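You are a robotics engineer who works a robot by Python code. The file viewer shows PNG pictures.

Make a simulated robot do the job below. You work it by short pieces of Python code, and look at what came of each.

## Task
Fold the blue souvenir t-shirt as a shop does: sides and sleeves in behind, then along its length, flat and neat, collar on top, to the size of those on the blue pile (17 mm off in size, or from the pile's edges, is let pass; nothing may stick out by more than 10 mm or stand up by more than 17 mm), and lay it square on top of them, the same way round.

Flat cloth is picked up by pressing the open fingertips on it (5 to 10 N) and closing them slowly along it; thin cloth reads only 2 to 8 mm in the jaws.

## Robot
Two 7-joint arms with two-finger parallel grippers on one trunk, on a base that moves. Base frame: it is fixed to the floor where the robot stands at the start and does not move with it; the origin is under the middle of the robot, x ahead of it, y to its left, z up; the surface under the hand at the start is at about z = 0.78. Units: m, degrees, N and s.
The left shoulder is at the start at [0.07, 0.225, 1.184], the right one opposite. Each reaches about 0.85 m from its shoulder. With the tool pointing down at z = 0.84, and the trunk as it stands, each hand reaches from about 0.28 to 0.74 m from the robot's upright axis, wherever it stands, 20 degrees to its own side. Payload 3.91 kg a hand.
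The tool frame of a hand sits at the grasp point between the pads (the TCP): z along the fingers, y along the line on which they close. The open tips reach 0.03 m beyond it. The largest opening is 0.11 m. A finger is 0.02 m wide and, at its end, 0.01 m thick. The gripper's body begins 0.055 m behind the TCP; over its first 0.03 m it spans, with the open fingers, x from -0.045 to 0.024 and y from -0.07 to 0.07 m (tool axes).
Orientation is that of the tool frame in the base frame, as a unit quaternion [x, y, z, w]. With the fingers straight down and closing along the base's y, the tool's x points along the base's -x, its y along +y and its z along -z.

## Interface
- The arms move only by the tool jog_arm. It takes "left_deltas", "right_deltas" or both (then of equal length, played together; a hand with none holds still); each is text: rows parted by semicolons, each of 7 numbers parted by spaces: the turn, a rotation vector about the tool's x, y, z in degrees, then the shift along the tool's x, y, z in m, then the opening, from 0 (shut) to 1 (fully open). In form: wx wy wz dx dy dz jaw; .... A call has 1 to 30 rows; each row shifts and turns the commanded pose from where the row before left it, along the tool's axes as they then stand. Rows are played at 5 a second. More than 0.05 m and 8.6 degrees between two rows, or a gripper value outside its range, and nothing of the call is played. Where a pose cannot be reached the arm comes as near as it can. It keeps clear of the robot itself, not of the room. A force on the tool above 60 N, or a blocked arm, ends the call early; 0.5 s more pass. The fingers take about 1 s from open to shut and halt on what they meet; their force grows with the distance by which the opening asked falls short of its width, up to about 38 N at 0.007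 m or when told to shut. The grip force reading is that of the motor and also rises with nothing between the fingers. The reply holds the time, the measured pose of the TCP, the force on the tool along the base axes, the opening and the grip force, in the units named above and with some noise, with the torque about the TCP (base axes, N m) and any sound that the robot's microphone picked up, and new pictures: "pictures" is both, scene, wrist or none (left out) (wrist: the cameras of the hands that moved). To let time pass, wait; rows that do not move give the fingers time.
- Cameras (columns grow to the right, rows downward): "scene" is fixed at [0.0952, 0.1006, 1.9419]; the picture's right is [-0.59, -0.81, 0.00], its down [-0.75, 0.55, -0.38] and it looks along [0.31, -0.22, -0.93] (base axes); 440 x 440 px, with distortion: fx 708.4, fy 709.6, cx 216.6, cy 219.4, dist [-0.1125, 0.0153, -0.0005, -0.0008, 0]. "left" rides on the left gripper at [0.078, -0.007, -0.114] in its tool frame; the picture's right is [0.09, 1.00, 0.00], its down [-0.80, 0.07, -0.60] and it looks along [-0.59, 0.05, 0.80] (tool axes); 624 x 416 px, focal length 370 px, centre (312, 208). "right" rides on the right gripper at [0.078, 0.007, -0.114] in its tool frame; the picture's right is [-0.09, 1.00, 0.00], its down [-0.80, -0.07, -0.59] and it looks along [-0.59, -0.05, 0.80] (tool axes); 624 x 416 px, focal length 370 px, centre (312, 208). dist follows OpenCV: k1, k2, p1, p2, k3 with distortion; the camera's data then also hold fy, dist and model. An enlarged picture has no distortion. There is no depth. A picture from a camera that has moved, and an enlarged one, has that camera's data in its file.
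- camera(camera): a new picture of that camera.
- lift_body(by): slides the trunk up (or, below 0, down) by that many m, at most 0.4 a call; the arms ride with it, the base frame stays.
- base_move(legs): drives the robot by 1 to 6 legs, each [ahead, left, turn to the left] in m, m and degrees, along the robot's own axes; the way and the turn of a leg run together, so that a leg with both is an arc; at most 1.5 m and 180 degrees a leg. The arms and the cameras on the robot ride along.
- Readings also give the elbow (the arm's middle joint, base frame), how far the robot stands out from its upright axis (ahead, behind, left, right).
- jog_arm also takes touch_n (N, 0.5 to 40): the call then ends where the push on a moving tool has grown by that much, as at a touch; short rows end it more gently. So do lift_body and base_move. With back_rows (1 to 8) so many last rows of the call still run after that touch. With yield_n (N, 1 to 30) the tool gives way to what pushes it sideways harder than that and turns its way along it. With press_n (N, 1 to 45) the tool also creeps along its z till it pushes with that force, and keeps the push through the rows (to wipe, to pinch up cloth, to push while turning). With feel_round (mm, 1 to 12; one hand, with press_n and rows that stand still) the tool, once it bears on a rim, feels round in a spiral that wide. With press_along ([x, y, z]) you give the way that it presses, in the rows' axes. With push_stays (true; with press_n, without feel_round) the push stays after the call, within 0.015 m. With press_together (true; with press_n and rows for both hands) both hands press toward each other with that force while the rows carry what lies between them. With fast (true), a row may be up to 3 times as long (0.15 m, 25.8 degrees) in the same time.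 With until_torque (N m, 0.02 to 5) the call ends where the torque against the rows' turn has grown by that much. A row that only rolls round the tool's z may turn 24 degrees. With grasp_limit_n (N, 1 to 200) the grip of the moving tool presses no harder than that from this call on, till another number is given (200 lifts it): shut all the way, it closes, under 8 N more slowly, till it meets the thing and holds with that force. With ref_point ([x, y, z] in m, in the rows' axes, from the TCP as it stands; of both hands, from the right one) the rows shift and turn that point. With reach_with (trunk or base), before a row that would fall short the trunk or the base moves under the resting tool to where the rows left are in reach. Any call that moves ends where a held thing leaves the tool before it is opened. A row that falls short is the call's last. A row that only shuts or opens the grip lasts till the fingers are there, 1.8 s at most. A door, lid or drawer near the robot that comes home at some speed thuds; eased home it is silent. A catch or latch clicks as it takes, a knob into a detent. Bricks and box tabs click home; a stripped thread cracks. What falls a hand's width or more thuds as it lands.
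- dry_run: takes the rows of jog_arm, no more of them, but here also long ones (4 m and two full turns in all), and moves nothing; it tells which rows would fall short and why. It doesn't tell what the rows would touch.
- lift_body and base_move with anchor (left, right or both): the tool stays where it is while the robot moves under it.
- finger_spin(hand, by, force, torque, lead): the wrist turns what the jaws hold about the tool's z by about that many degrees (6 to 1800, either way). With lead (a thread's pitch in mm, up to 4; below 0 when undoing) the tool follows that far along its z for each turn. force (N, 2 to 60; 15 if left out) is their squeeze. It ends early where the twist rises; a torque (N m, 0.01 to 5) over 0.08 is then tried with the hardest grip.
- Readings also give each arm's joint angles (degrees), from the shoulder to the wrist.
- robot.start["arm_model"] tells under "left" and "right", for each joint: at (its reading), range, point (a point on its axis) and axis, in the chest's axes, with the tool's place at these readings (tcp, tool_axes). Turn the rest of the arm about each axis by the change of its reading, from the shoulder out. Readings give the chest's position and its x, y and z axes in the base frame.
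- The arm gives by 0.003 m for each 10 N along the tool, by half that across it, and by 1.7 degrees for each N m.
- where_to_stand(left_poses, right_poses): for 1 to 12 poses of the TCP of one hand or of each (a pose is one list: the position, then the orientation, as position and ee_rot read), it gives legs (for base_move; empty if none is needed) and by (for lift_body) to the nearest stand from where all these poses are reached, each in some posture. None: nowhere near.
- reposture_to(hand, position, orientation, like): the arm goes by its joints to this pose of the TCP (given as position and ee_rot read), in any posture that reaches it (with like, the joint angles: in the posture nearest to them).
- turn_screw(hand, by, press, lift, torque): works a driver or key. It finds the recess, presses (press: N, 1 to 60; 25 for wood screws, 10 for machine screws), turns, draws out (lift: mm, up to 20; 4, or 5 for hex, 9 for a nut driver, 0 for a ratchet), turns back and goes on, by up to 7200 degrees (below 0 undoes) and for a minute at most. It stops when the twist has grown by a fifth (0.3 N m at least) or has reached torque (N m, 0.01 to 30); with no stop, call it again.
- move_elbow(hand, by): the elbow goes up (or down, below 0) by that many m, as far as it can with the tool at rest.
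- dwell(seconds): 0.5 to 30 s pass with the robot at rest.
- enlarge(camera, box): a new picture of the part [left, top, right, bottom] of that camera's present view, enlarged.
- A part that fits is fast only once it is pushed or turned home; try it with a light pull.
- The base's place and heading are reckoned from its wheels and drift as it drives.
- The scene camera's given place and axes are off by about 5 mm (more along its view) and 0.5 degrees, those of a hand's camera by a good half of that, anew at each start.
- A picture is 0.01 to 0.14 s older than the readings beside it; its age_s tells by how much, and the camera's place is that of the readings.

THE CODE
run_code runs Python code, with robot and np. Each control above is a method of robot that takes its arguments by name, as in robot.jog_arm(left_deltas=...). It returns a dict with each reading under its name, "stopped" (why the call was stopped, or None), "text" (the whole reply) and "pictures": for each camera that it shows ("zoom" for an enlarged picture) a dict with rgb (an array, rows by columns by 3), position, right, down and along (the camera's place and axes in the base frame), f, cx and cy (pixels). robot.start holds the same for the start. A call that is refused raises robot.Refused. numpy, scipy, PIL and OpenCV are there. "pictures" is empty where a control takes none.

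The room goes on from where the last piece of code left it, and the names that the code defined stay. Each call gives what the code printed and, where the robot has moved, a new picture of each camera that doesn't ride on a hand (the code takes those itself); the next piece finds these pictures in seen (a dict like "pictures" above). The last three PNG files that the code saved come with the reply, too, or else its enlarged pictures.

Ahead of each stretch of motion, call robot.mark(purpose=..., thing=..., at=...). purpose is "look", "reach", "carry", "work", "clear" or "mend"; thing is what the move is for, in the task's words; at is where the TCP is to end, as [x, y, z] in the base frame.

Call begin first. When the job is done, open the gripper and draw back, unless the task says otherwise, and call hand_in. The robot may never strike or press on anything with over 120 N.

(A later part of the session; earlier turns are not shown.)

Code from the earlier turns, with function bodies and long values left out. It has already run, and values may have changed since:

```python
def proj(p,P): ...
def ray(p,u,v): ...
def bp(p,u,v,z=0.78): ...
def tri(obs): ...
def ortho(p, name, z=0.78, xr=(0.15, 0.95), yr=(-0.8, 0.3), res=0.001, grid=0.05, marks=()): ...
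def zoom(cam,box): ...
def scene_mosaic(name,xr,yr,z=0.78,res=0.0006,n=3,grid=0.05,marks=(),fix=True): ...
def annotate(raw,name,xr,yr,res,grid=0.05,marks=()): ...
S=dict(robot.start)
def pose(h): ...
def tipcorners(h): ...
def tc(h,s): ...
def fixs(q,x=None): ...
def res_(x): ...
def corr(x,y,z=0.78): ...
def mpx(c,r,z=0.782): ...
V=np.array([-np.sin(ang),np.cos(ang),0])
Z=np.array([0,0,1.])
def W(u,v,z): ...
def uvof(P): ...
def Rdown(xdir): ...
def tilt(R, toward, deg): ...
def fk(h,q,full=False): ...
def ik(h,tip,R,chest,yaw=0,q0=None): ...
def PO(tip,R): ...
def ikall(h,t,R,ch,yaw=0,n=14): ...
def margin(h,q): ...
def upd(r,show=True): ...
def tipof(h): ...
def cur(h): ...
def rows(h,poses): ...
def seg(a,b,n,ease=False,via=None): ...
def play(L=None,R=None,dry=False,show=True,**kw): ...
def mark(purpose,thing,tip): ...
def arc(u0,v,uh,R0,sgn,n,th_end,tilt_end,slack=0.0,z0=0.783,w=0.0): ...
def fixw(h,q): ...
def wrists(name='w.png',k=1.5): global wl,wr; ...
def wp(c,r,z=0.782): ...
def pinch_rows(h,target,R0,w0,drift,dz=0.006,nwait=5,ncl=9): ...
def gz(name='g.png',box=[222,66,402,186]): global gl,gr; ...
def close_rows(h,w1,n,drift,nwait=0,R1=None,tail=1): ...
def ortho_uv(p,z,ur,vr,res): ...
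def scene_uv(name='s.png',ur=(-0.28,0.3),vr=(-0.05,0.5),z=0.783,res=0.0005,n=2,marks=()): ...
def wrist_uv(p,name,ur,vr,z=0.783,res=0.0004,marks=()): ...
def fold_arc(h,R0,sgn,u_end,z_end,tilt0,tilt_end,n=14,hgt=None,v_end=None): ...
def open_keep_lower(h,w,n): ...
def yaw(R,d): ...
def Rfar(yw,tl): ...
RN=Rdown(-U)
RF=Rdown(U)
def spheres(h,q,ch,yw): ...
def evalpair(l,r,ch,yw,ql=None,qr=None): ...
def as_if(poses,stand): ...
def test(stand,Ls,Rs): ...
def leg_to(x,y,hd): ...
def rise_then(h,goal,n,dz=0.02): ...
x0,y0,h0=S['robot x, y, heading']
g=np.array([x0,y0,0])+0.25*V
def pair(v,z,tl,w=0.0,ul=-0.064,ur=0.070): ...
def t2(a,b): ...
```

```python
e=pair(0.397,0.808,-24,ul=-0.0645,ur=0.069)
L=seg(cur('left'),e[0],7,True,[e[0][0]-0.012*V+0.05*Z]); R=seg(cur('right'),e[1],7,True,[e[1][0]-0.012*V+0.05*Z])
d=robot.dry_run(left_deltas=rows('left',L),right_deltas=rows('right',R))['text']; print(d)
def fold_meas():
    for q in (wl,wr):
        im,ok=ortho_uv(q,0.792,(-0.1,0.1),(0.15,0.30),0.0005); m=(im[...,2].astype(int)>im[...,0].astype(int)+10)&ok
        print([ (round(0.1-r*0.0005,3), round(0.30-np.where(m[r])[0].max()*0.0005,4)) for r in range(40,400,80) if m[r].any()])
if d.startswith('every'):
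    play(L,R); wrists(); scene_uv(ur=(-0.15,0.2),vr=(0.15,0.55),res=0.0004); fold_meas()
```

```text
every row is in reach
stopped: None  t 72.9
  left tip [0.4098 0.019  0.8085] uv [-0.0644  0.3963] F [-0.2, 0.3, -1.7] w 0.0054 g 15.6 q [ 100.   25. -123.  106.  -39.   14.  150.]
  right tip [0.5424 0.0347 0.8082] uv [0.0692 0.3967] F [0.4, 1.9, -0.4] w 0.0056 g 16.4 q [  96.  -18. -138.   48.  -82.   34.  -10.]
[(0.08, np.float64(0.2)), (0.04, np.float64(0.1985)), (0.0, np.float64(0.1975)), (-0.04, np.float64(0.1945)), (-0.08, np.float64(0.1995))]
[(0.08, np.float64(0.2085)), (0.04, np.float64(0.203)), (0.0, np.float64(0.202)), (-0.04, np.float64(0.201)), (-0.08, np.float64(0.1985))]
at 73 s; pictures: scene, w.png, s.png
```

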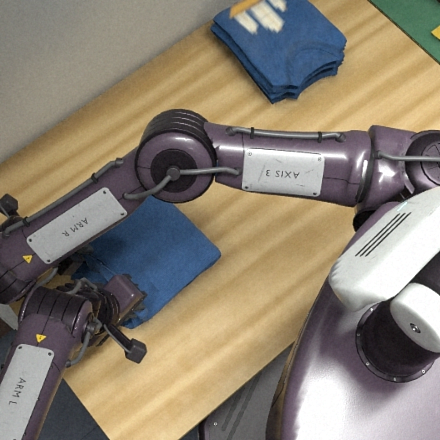

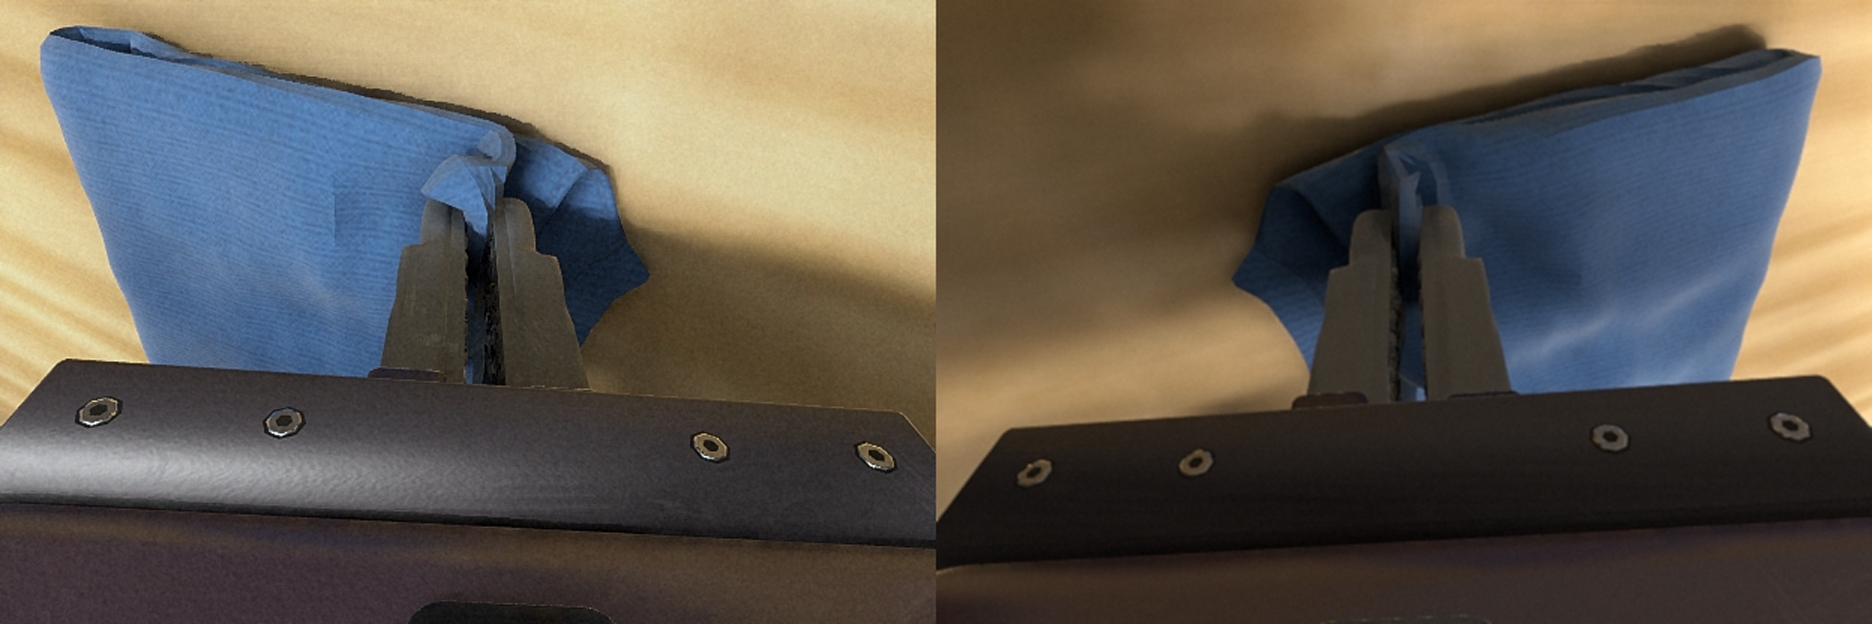

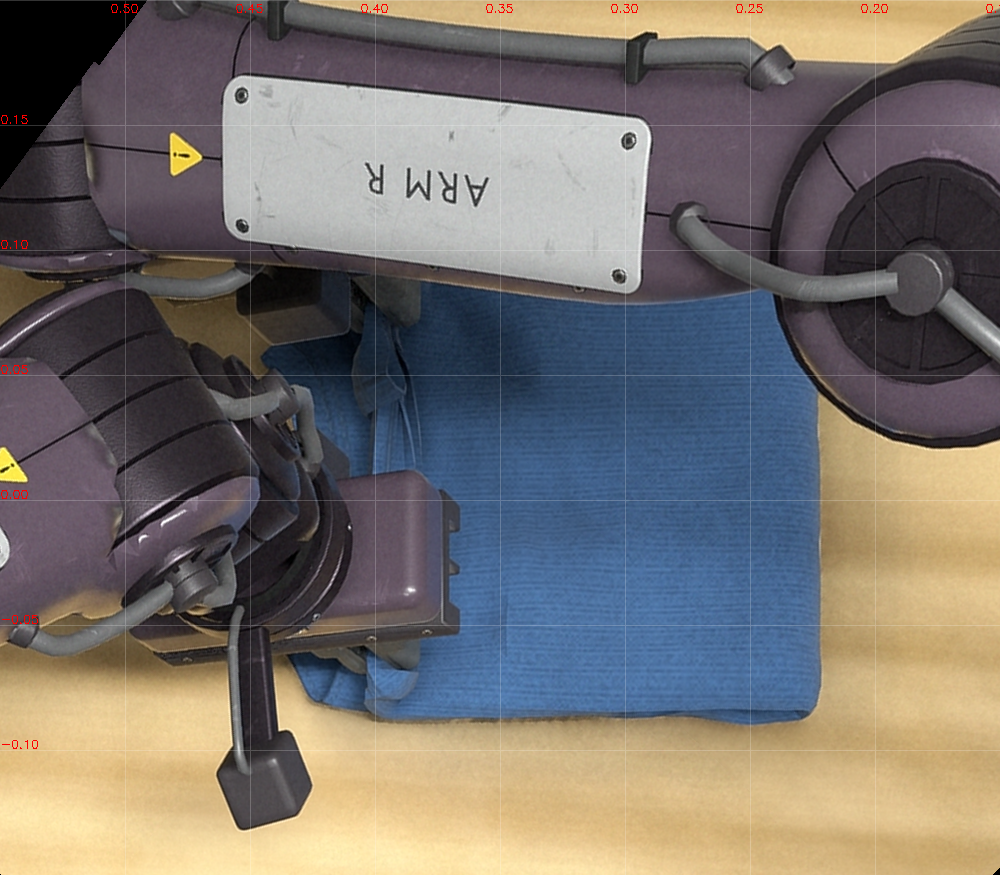

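```python
e=pair(0.4235,0.802,-9,0.040,ul=-0.067,ur=0.072)
L=seg(cur('left'),e[0],5); R=seg(cur('right'),e[1],5)
f=pair(0.4235,0.783,-9,0.040,ul=-0.067,ur=0.072); f2=pair(0.407,0.784,-17,0.0,ul=-0.067,ur=0.072)
d=robot.dry_run(left_deltas=rows('left',L+[f[0],f2[0]]),right_deltas=rows('right',R+[f[1],f2[1]]))['text']; print(d)
if d.startswith('every'):
    mark('reach','shoulders and hem of the folded blue t-shirt',W(0.003,0.4235,0.785))
    play(L,R); wrists(); gz(box=[192,60,432,220]); scene_uv(ur=(-0.15,0.2),vr=(0.15,0.55),res=0.0004)
```

```text
every row is in reach
stopped: None  t 74.7
  left tip [0.4043 0.0464 0.8022] uv [-0.0667  0.4242] F [-1.2, -1.0, 1.5] w 0.0405 g 0.0 q [ 102.   18. -122.  106.  -52.    8.  155.]
  right tip [0.5416 0.0607 0.8021] uv [0.0714 0.4226] F [-0.6, 0.6, 0.0] w 0.0405 g 0.1 q [  98.   -4. -126.   64.  -70.   23.   -2.]
at 75 s; pictures: scene, w.png, g.png, s.png
```

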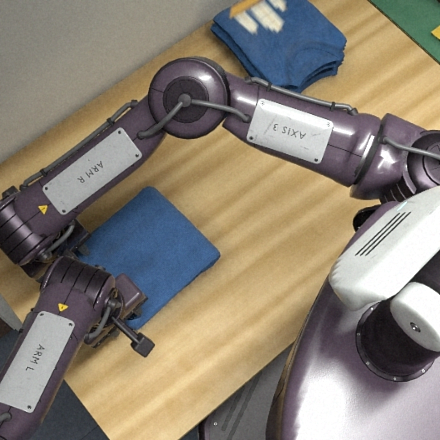

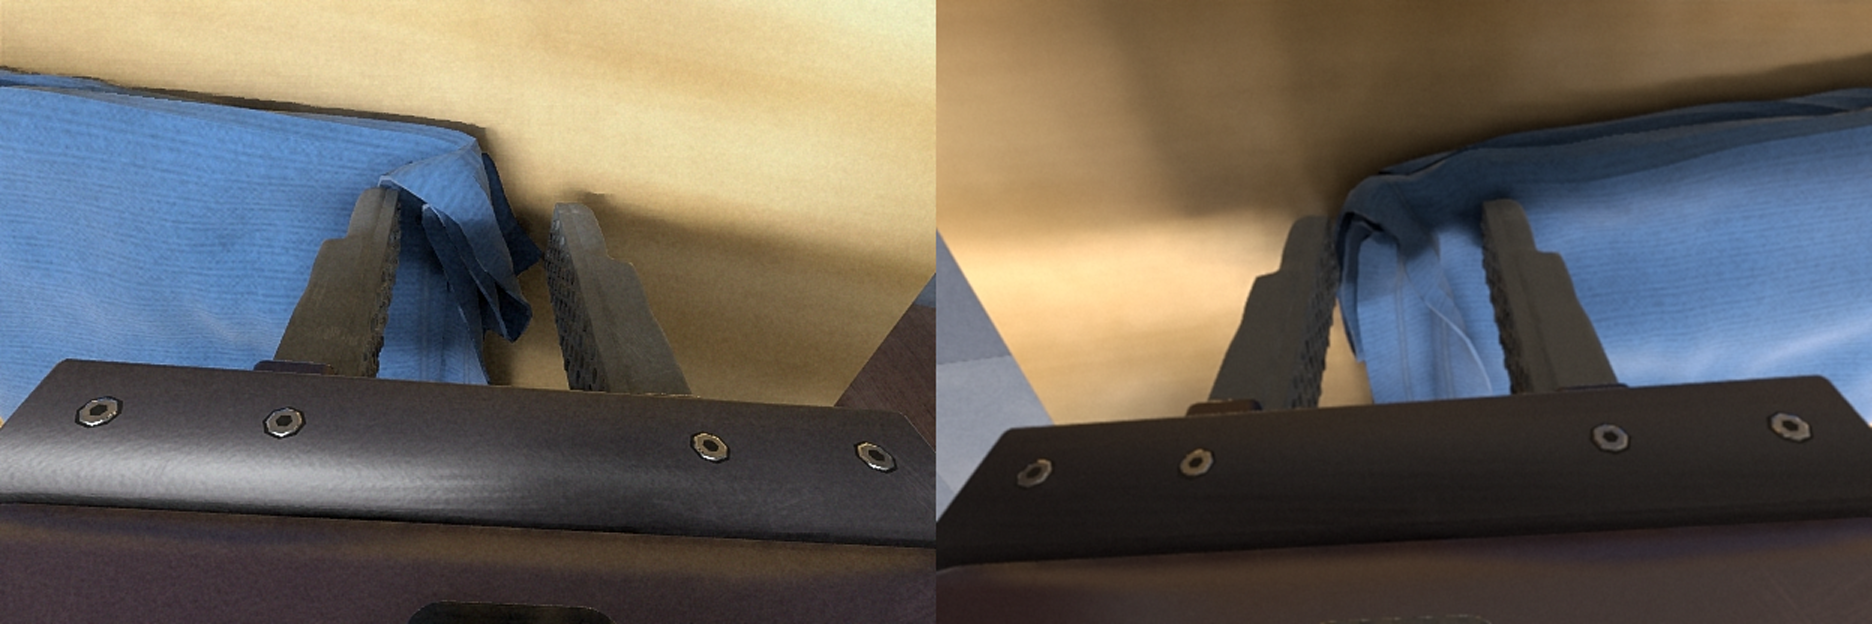

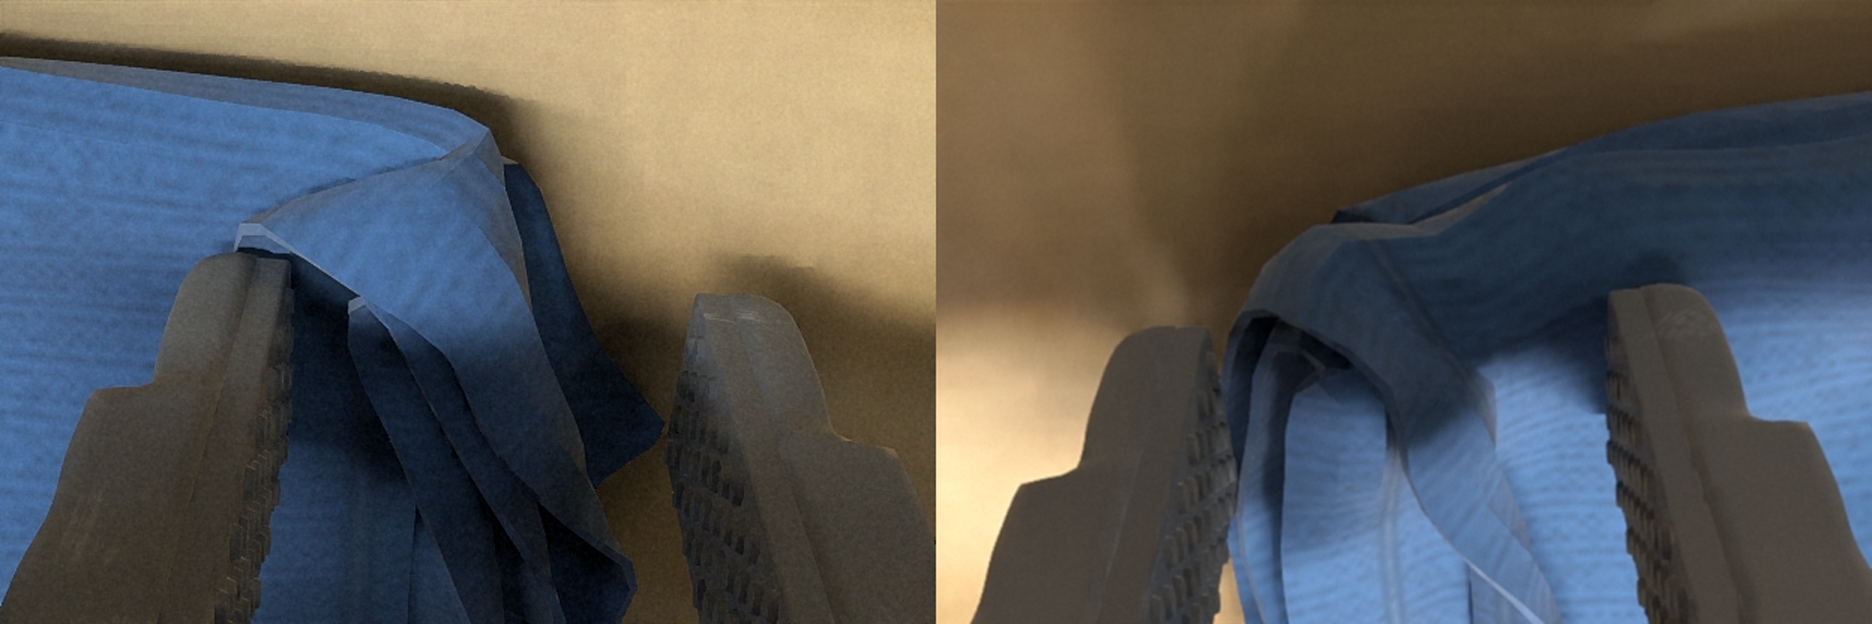

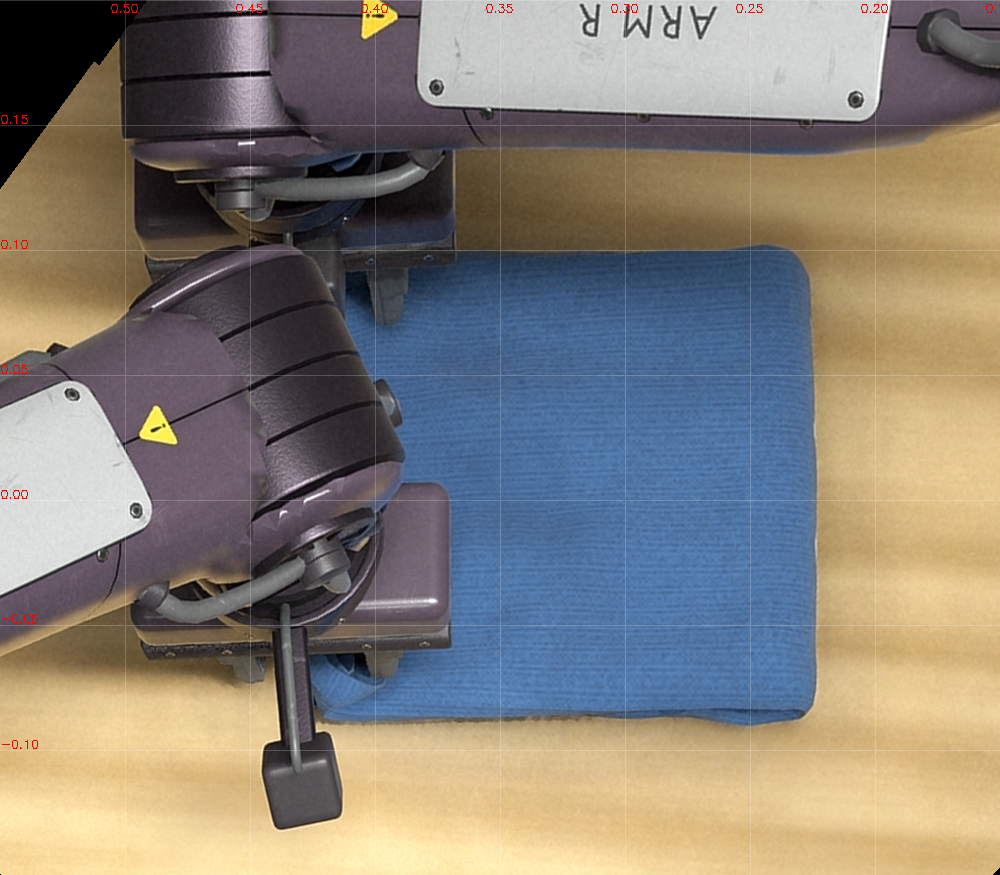

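```python
a=pair(0.417,0.802,-9,0.040,ul=-0.072,ur=0.071); b=pair(0.435,0.799,-9,0.040,ul=-0.077,ur=0.070); c=pair(0.464,0.795,-9,0.040,ul=-0.077,ur=0.070)
L=seg(cur('left'),a[0],2)+seg(a[0],b[0],2)+seg(b[0],c[0],3); R=seg(cur('right'),b[1],4)+seg(b[1],c[1],3)
d=robot.dry_run(left_deltas=rows('left',L),right_deltas=rows('right',R))['text']; print(d)
if d.startswith('every'):
    mark('work','smooth the hem of the folded blue t-shirt',W(0.0,0.464,0.795))
    play(L,R); wrists(); gz(box=[162,50,462,250]); scene_uv(ur=(-0.15,0.2),vr=(0.15,0.55),res=0.0004)
```

```text
every row is in reach
stopped: None  t 77.0
  left tip [0.3889 0.0843 0.7948] uv [-0.0776  0.4636] F [-0.8, -1.7, 1.0] w 0.0405 g 0.0 q [ 101.   26. -122.  108.  -54.    6.  149.]
  right tip [0.5349 0.1019 0.7945] uv [0.0694 0.4643] F [0.4, -1.4, 0.0] w 0.0405 g 0.0 q [  95.  -13. -129.   50.  -70.   28.   -4.]
at 77 s; pictures: scene, w.png, g.png, s.png
```

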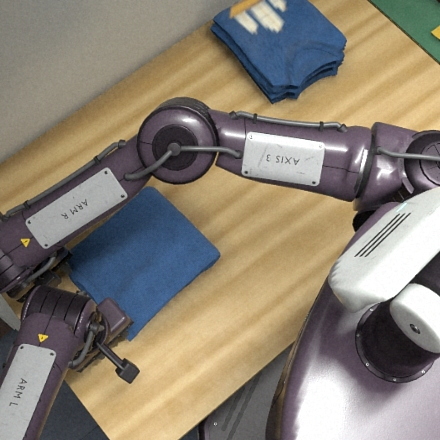

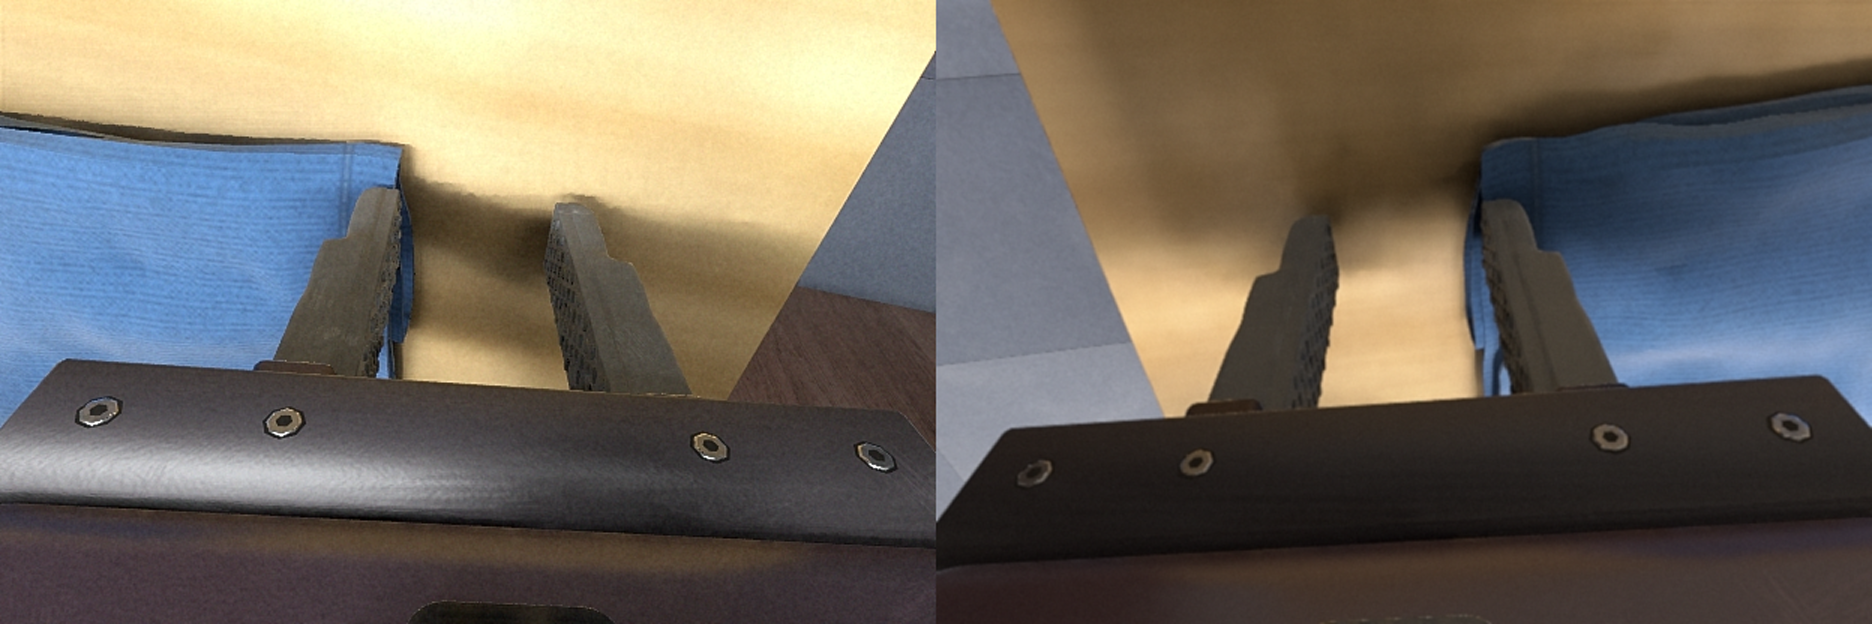

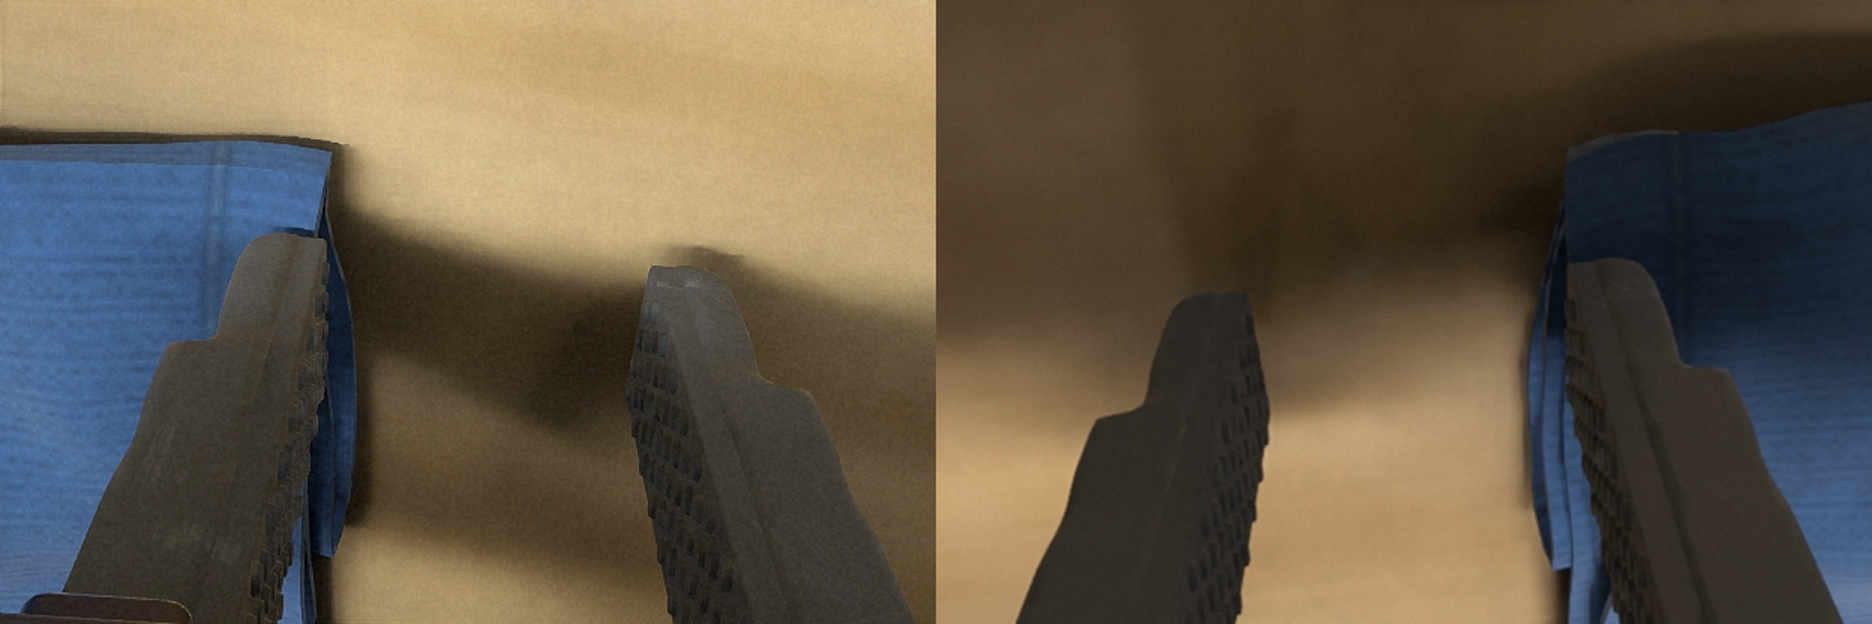

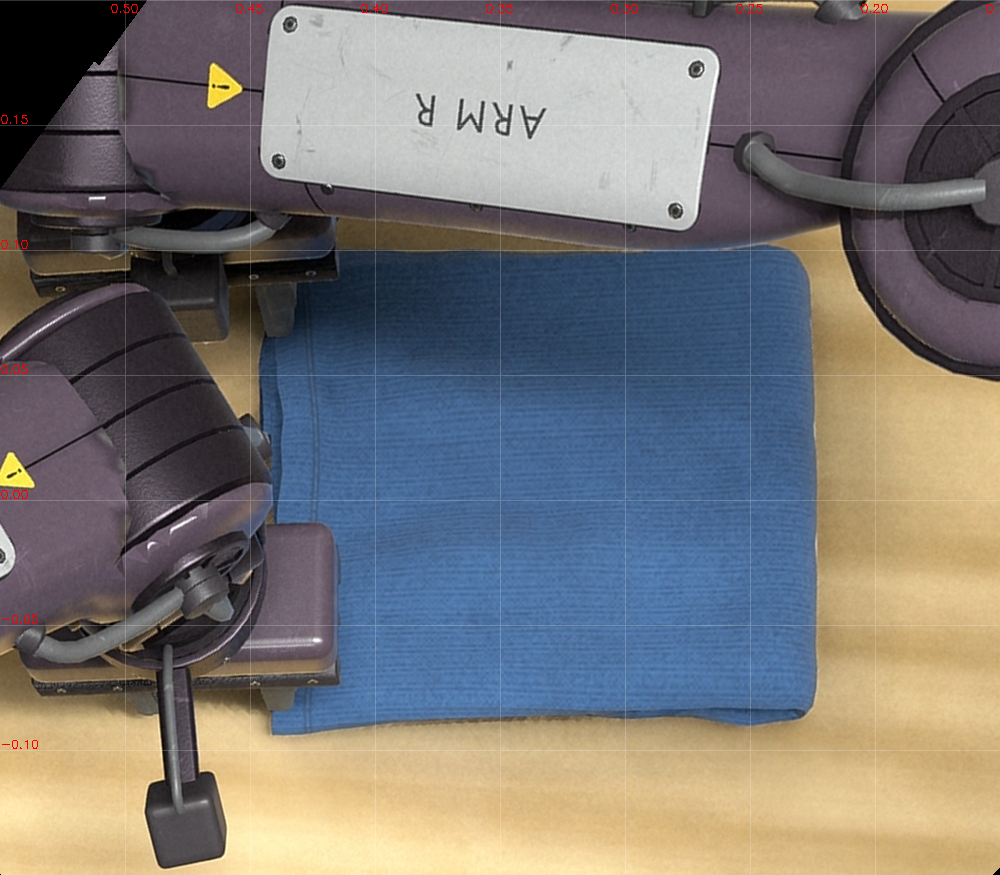

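```python
a=pair(0.432,0.7935,-13,0.040,ul=-0.075,ur=0.075); b=pair(0.412,0.7925,-13,0.040,ul=-0.072,ur=0.074)
L=seg(cur('left'),a[0],3)+seg(a[0],b[0],4); R=seg(cur('right'),a[1],3)+seg(a[1],b[1],4)
d=robot.dry_run(left_deltas=rows('left',L),right_deltas=rows('right',R))['text']; print(d)
if d.startswith('every'):
    mark('work','square the hem of the folded blue t-shirt',W(0.0,0.412,0.7925))
    play(L,R); wrists(); gz(box=[162,50,462,250]); scene_uv(ur=(-0.15,0.2),vr=(0.15,0.55),res=0.0004)
```

```text
every row is in reach
stopped: None  t 79.0
  left tip [0.4013 0.0331 0.7922] uv [-0.0712  0.4114] F [-2.8, 0.2, 1.8] w 0.0404 g 0.1 q [  98.   21. -119.  106.  -51.    6.  152.]
  right tip [0.5459 0.05   0.793 ] uv [0.0744 0.4115] F [-0.2, 2.5, -0.4] w 0.0405 g 0.0 q [  97.   -6. -128.   61.  -72.   23.   -3.]
at 79 s; pictures: scene, w.png, g.png, s.png
```

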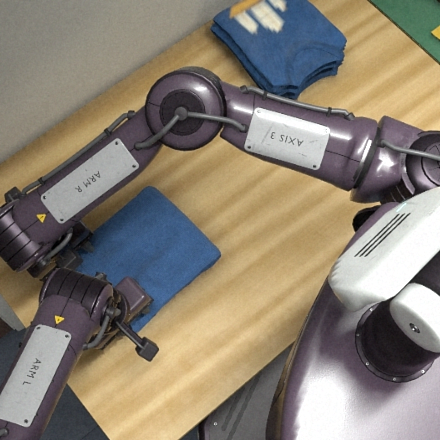

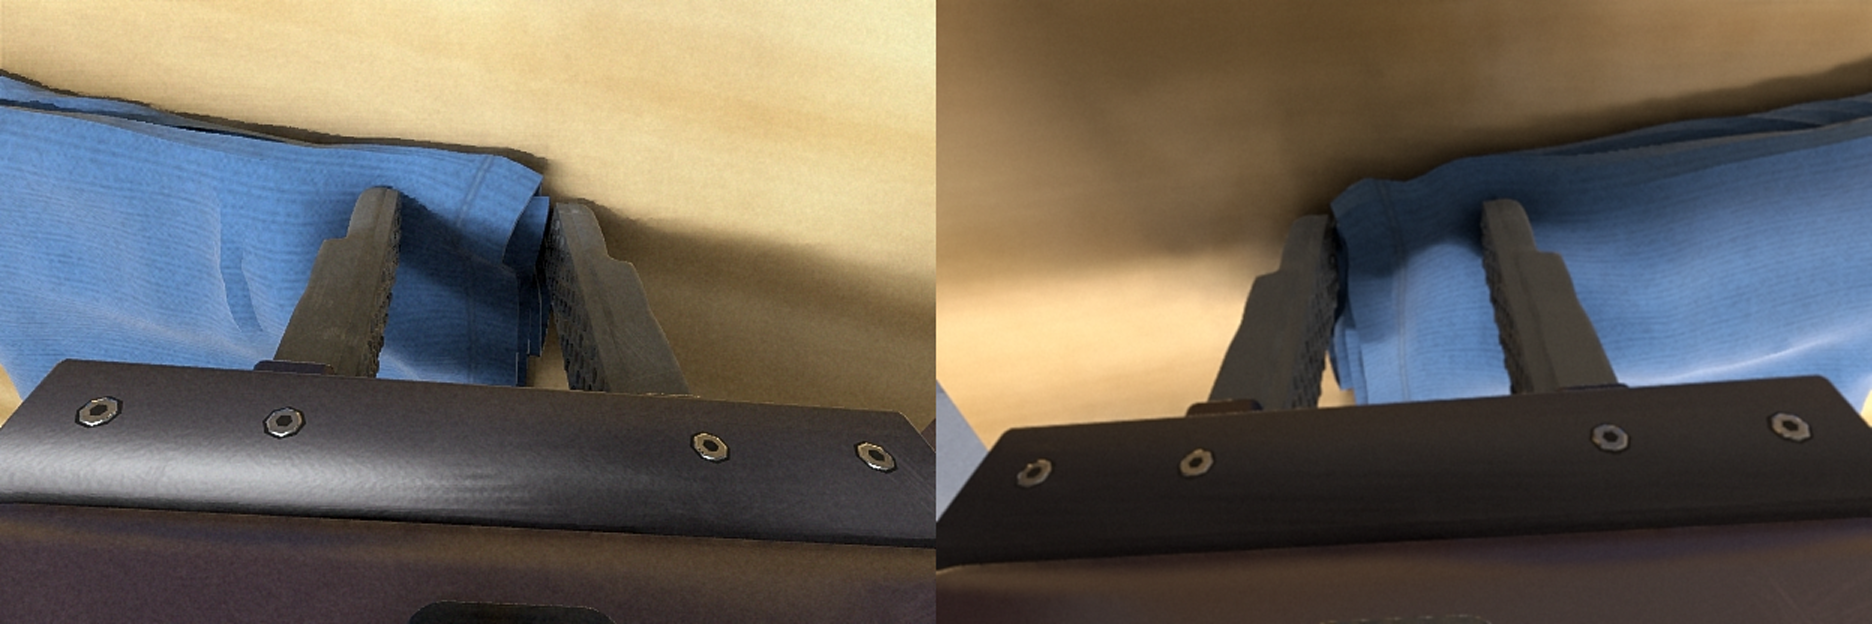

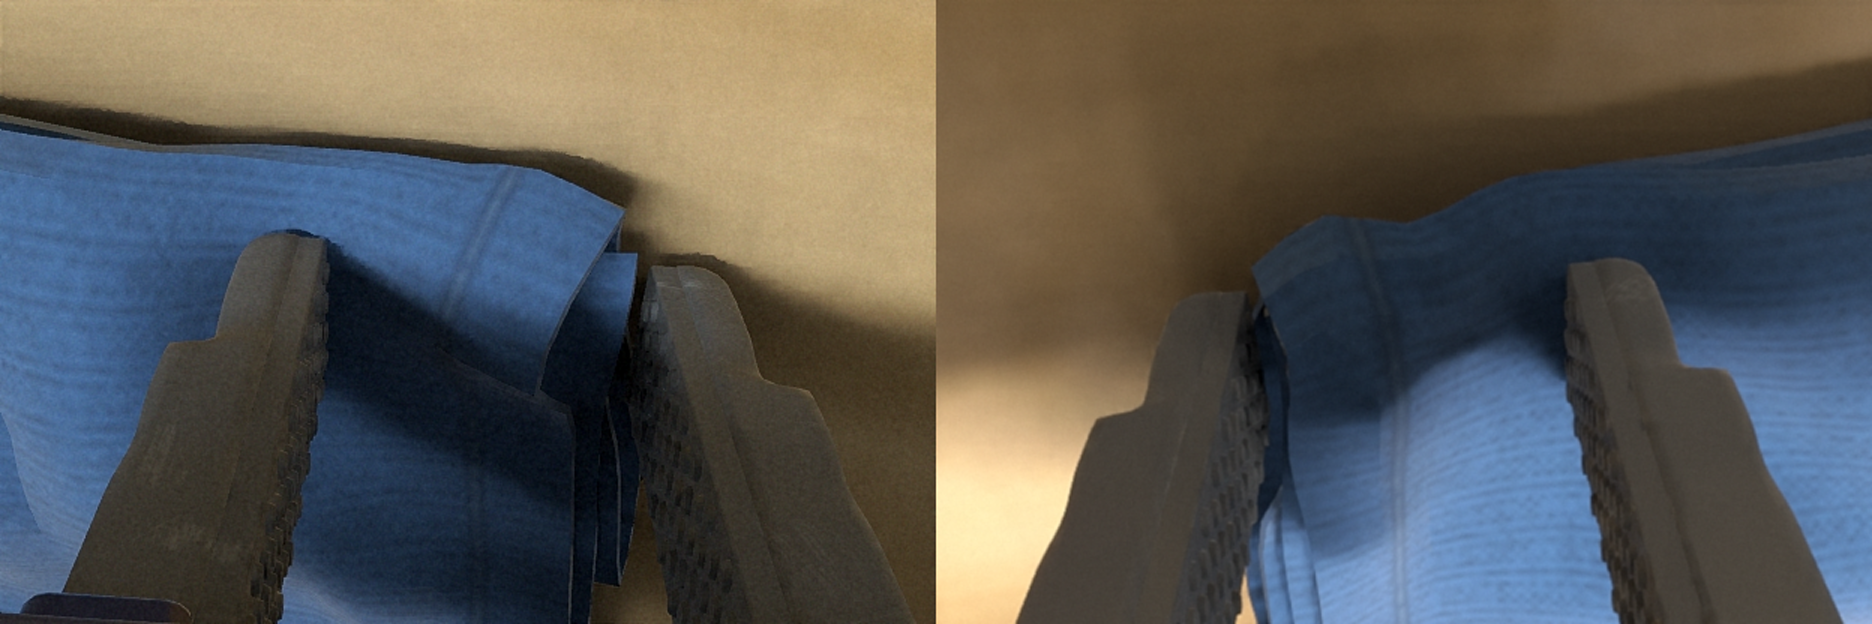

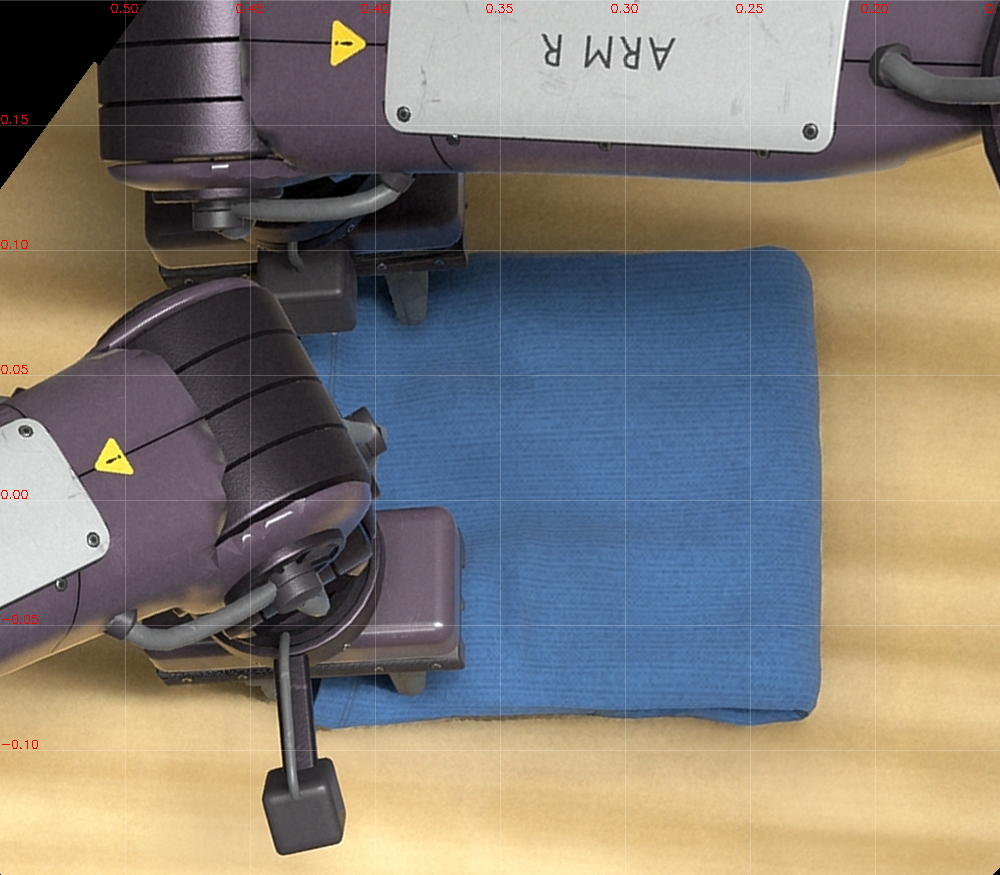

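```python
la=(W(-0.071,0.416,0.7935),tilt(RN,-V,10.5),0.049); ra=(W(0.0755,0.417,0.7935),tilt(RF,-V,10.5),0.051)
lb=(W(-0.071,0.416,0.7845),tilt(RN,-V,9.5),0.049); rb=(W(0.0755,0.417,0.7845),tilt(RF,-V,9),0.051)
mark('work','pinch the folded blue t-shirt at its shoulders',W(0.002,0.396,0.785))
play([la,la,la]+seg(la,lb,3),[ra,ra,ra]+seg(ra,rb,3)); gz('g1.png',box=[162,50,462,250])
r=play(close_rows('left',0.030,5,-0.010*V,4,tilt(RN,-V,14),tail=0),close_rows('right',0.030,5,-0.011*V,4,tilt(RF,-V,14),tail=0),press_n=9)
wrists(); gz(box=[192,60,432,220])
```

```text
stopped: None  t 80.5
  left tip [0.4011 0.0384 0.7858] uv [-0.0708  0.4166] F [-1.0, -0.2, 2.4] w 0.0495 g 0.3 q [  98.   19. -120.  105.  -53.    4.  153.]
  right tip [0.5467 0.0563 0.7858] uv [0.0759 0.4177] F [0.9, -0.3, 5.3] w 0.0514 g 0.2 q [  96.   -4. -126.   62.  -69.   22.   -2.]
stopped: None  t 82.8
  left tip [0.4018 0.0308 0.7856] uv [-0.071  0.409] F [-1.5, 4.8, 8.4] w 0.029 g 1.1 q [  97.   20. -119.  105.  -51.    6.  152.]
  right tip [0.5472 0.0486 0.7856] uv [0.0755 0.4099] F [0.3, 4.3, 2.4] w 0.0295 g 1.3 q [  96.   -6. -128.   59.  -72.   24.   -4.]
at 83 s; pictures: scene, g1.png, w.png, g.png
```

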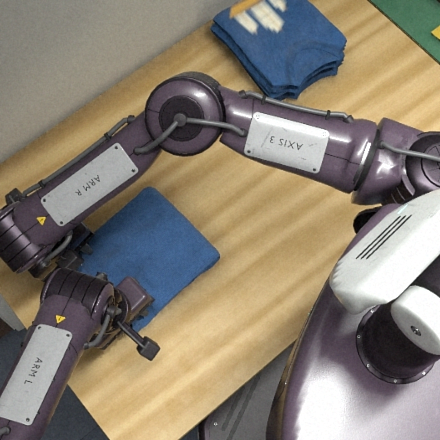

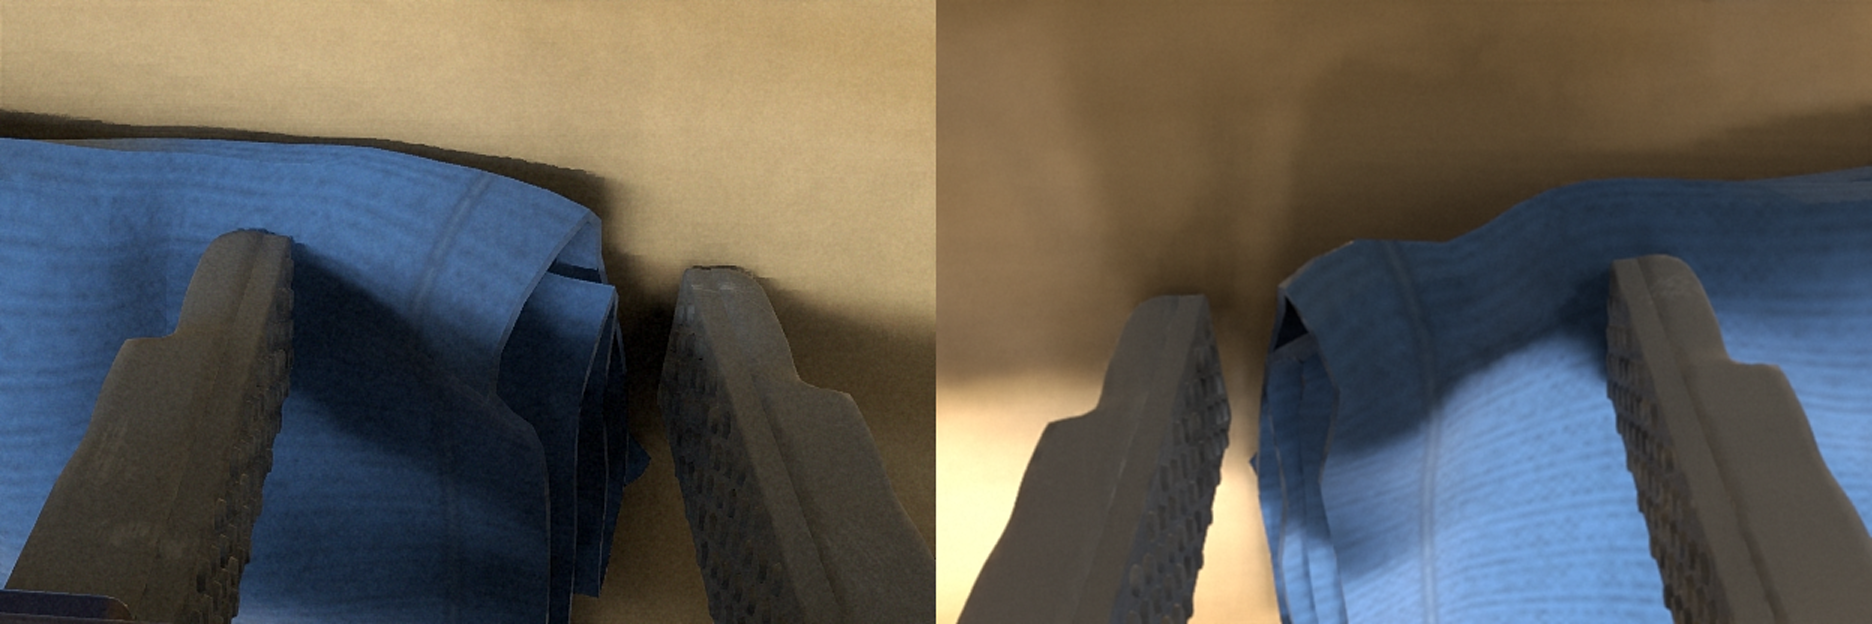

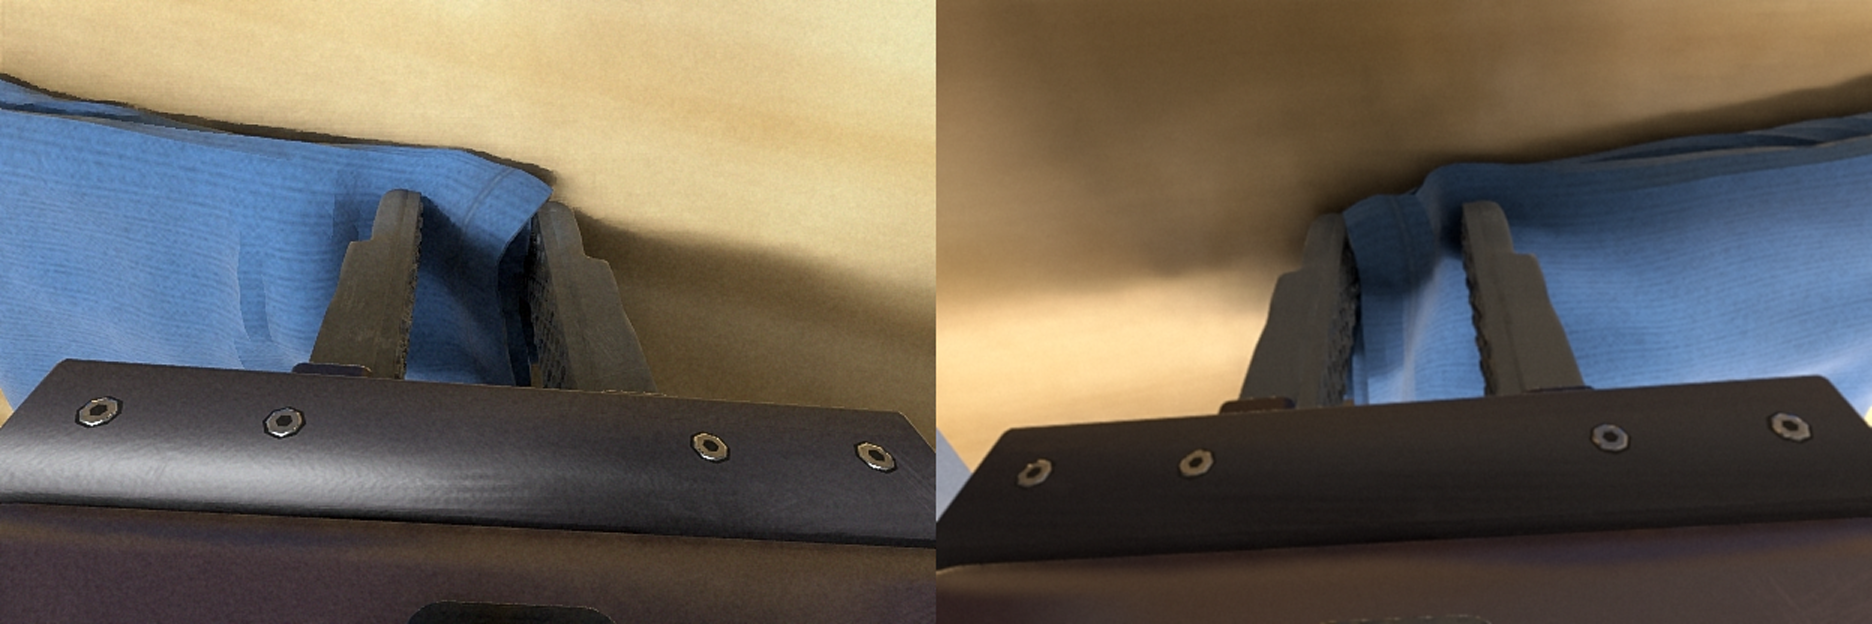

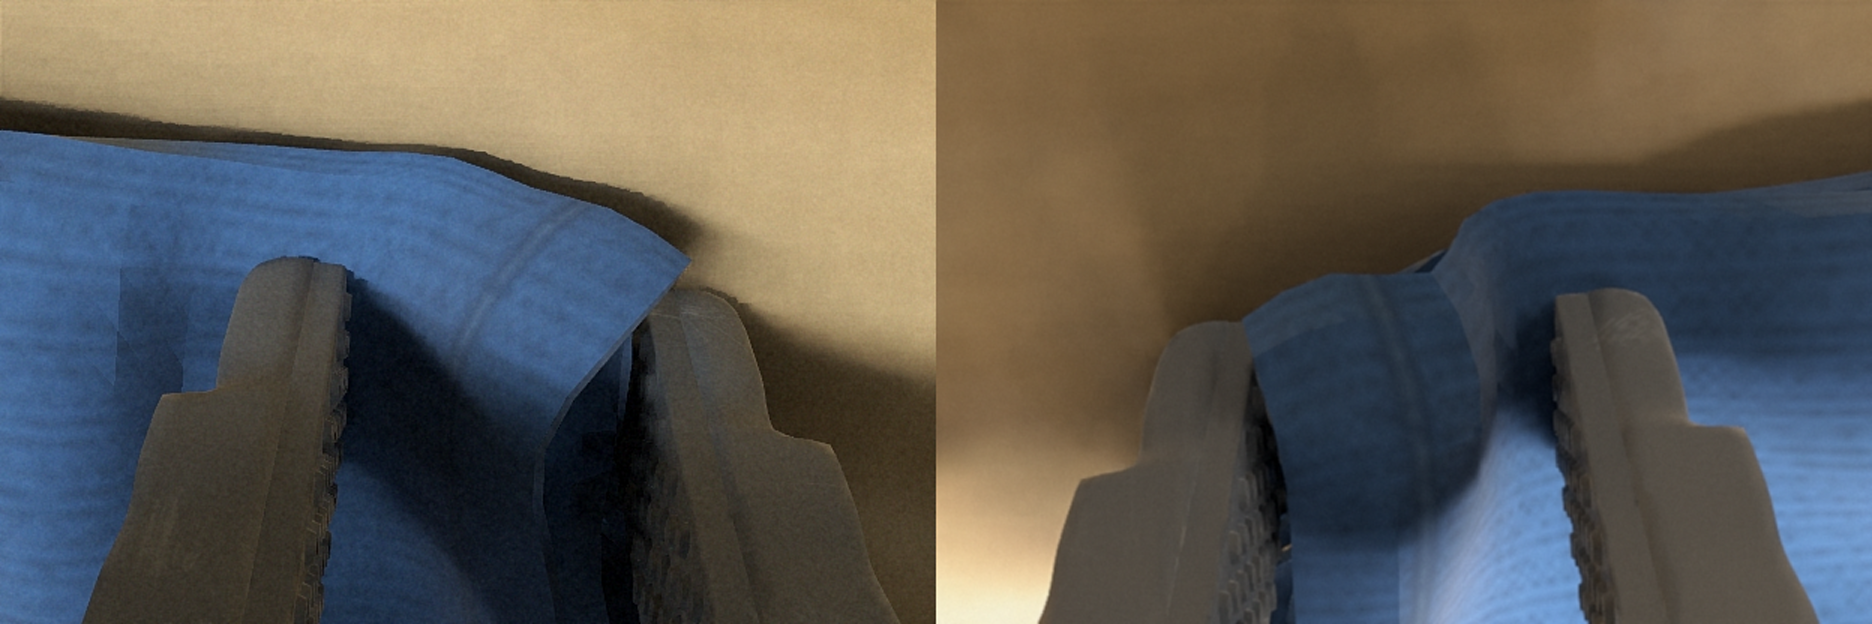

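```python
r=play(close_rows('left',0.0,6,-0.010*V,0,tilt(RN,-V,17),tail=2),close_rows('right',0.0,6,-0.010*V,0,tilt(RF,-V,17),tail=2),press_n=8,grasp_limit_n=20)
gz('g1.png',box=[192,60,432,220])
GL=uvof(tipof('left')); GR=uvof(tipof('right'))
if min(S['left_gripper_width'],S['right_gripper_width'])>0.003:
    L=seg(cur('left'),(tipof('left')-0.014*V+0.055*Z,tilt(RN,-V,14),0),5); R=seg(cur('right'),(tipof('right')-0.014*V+0.055*Z,tilt(RF,-V,14),0),5)
    d=robot.dry_run(left_deltas=rows('left',L),right_deltas=rows('right',R))['text']; print(d)
    if d.startswith('every'):
        mark('carry','folded blue t-shirt',np.array([0.622,-0.502,0.86]))
        play(L,R); wrists(); scene_uv(ur=(-0.15,0.2),vr=(0.15,0.55),res=0.0004)
```

```text
stopped: None  t 85.8
  left tip [0.4033 0.0191 0.7868] uv [-0.0708  0.3972] F [0.9, 2.7, 6.9] w 0.0065 g 29.9 q [  95.   22. -118.  105.  -49.    7.  150.]
  right tip [0.5482 0.0369 0.7862] uv [0.0752 0.3982] F [-0.8, 2.5, 7.2] w 0.0067 g 20.4 q [  95.  -10. -131.   55.  -76.   26.   -6.]
every row is in reach
stopped: None  t 87.8
  left tip [0.4048 0.0048 0.8392] uv [-0.071   0.3828] F [-0.7, 0.4, -1.9] w 0.0061 g 29.3 q [ 101.   20. -113.  108.  -55.    9.  157.]
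  right tip [0.5514 0.0226 0.8376] uv [0.0767 0.3837] F [-0.6, 0.2, -0.6] w 0.0065 g 18.2 q [ 103.   -0. -125.   68.  -76.   24.   -4.]
at 88 s; pictures: scene, g1.png, w.png, s.png
```

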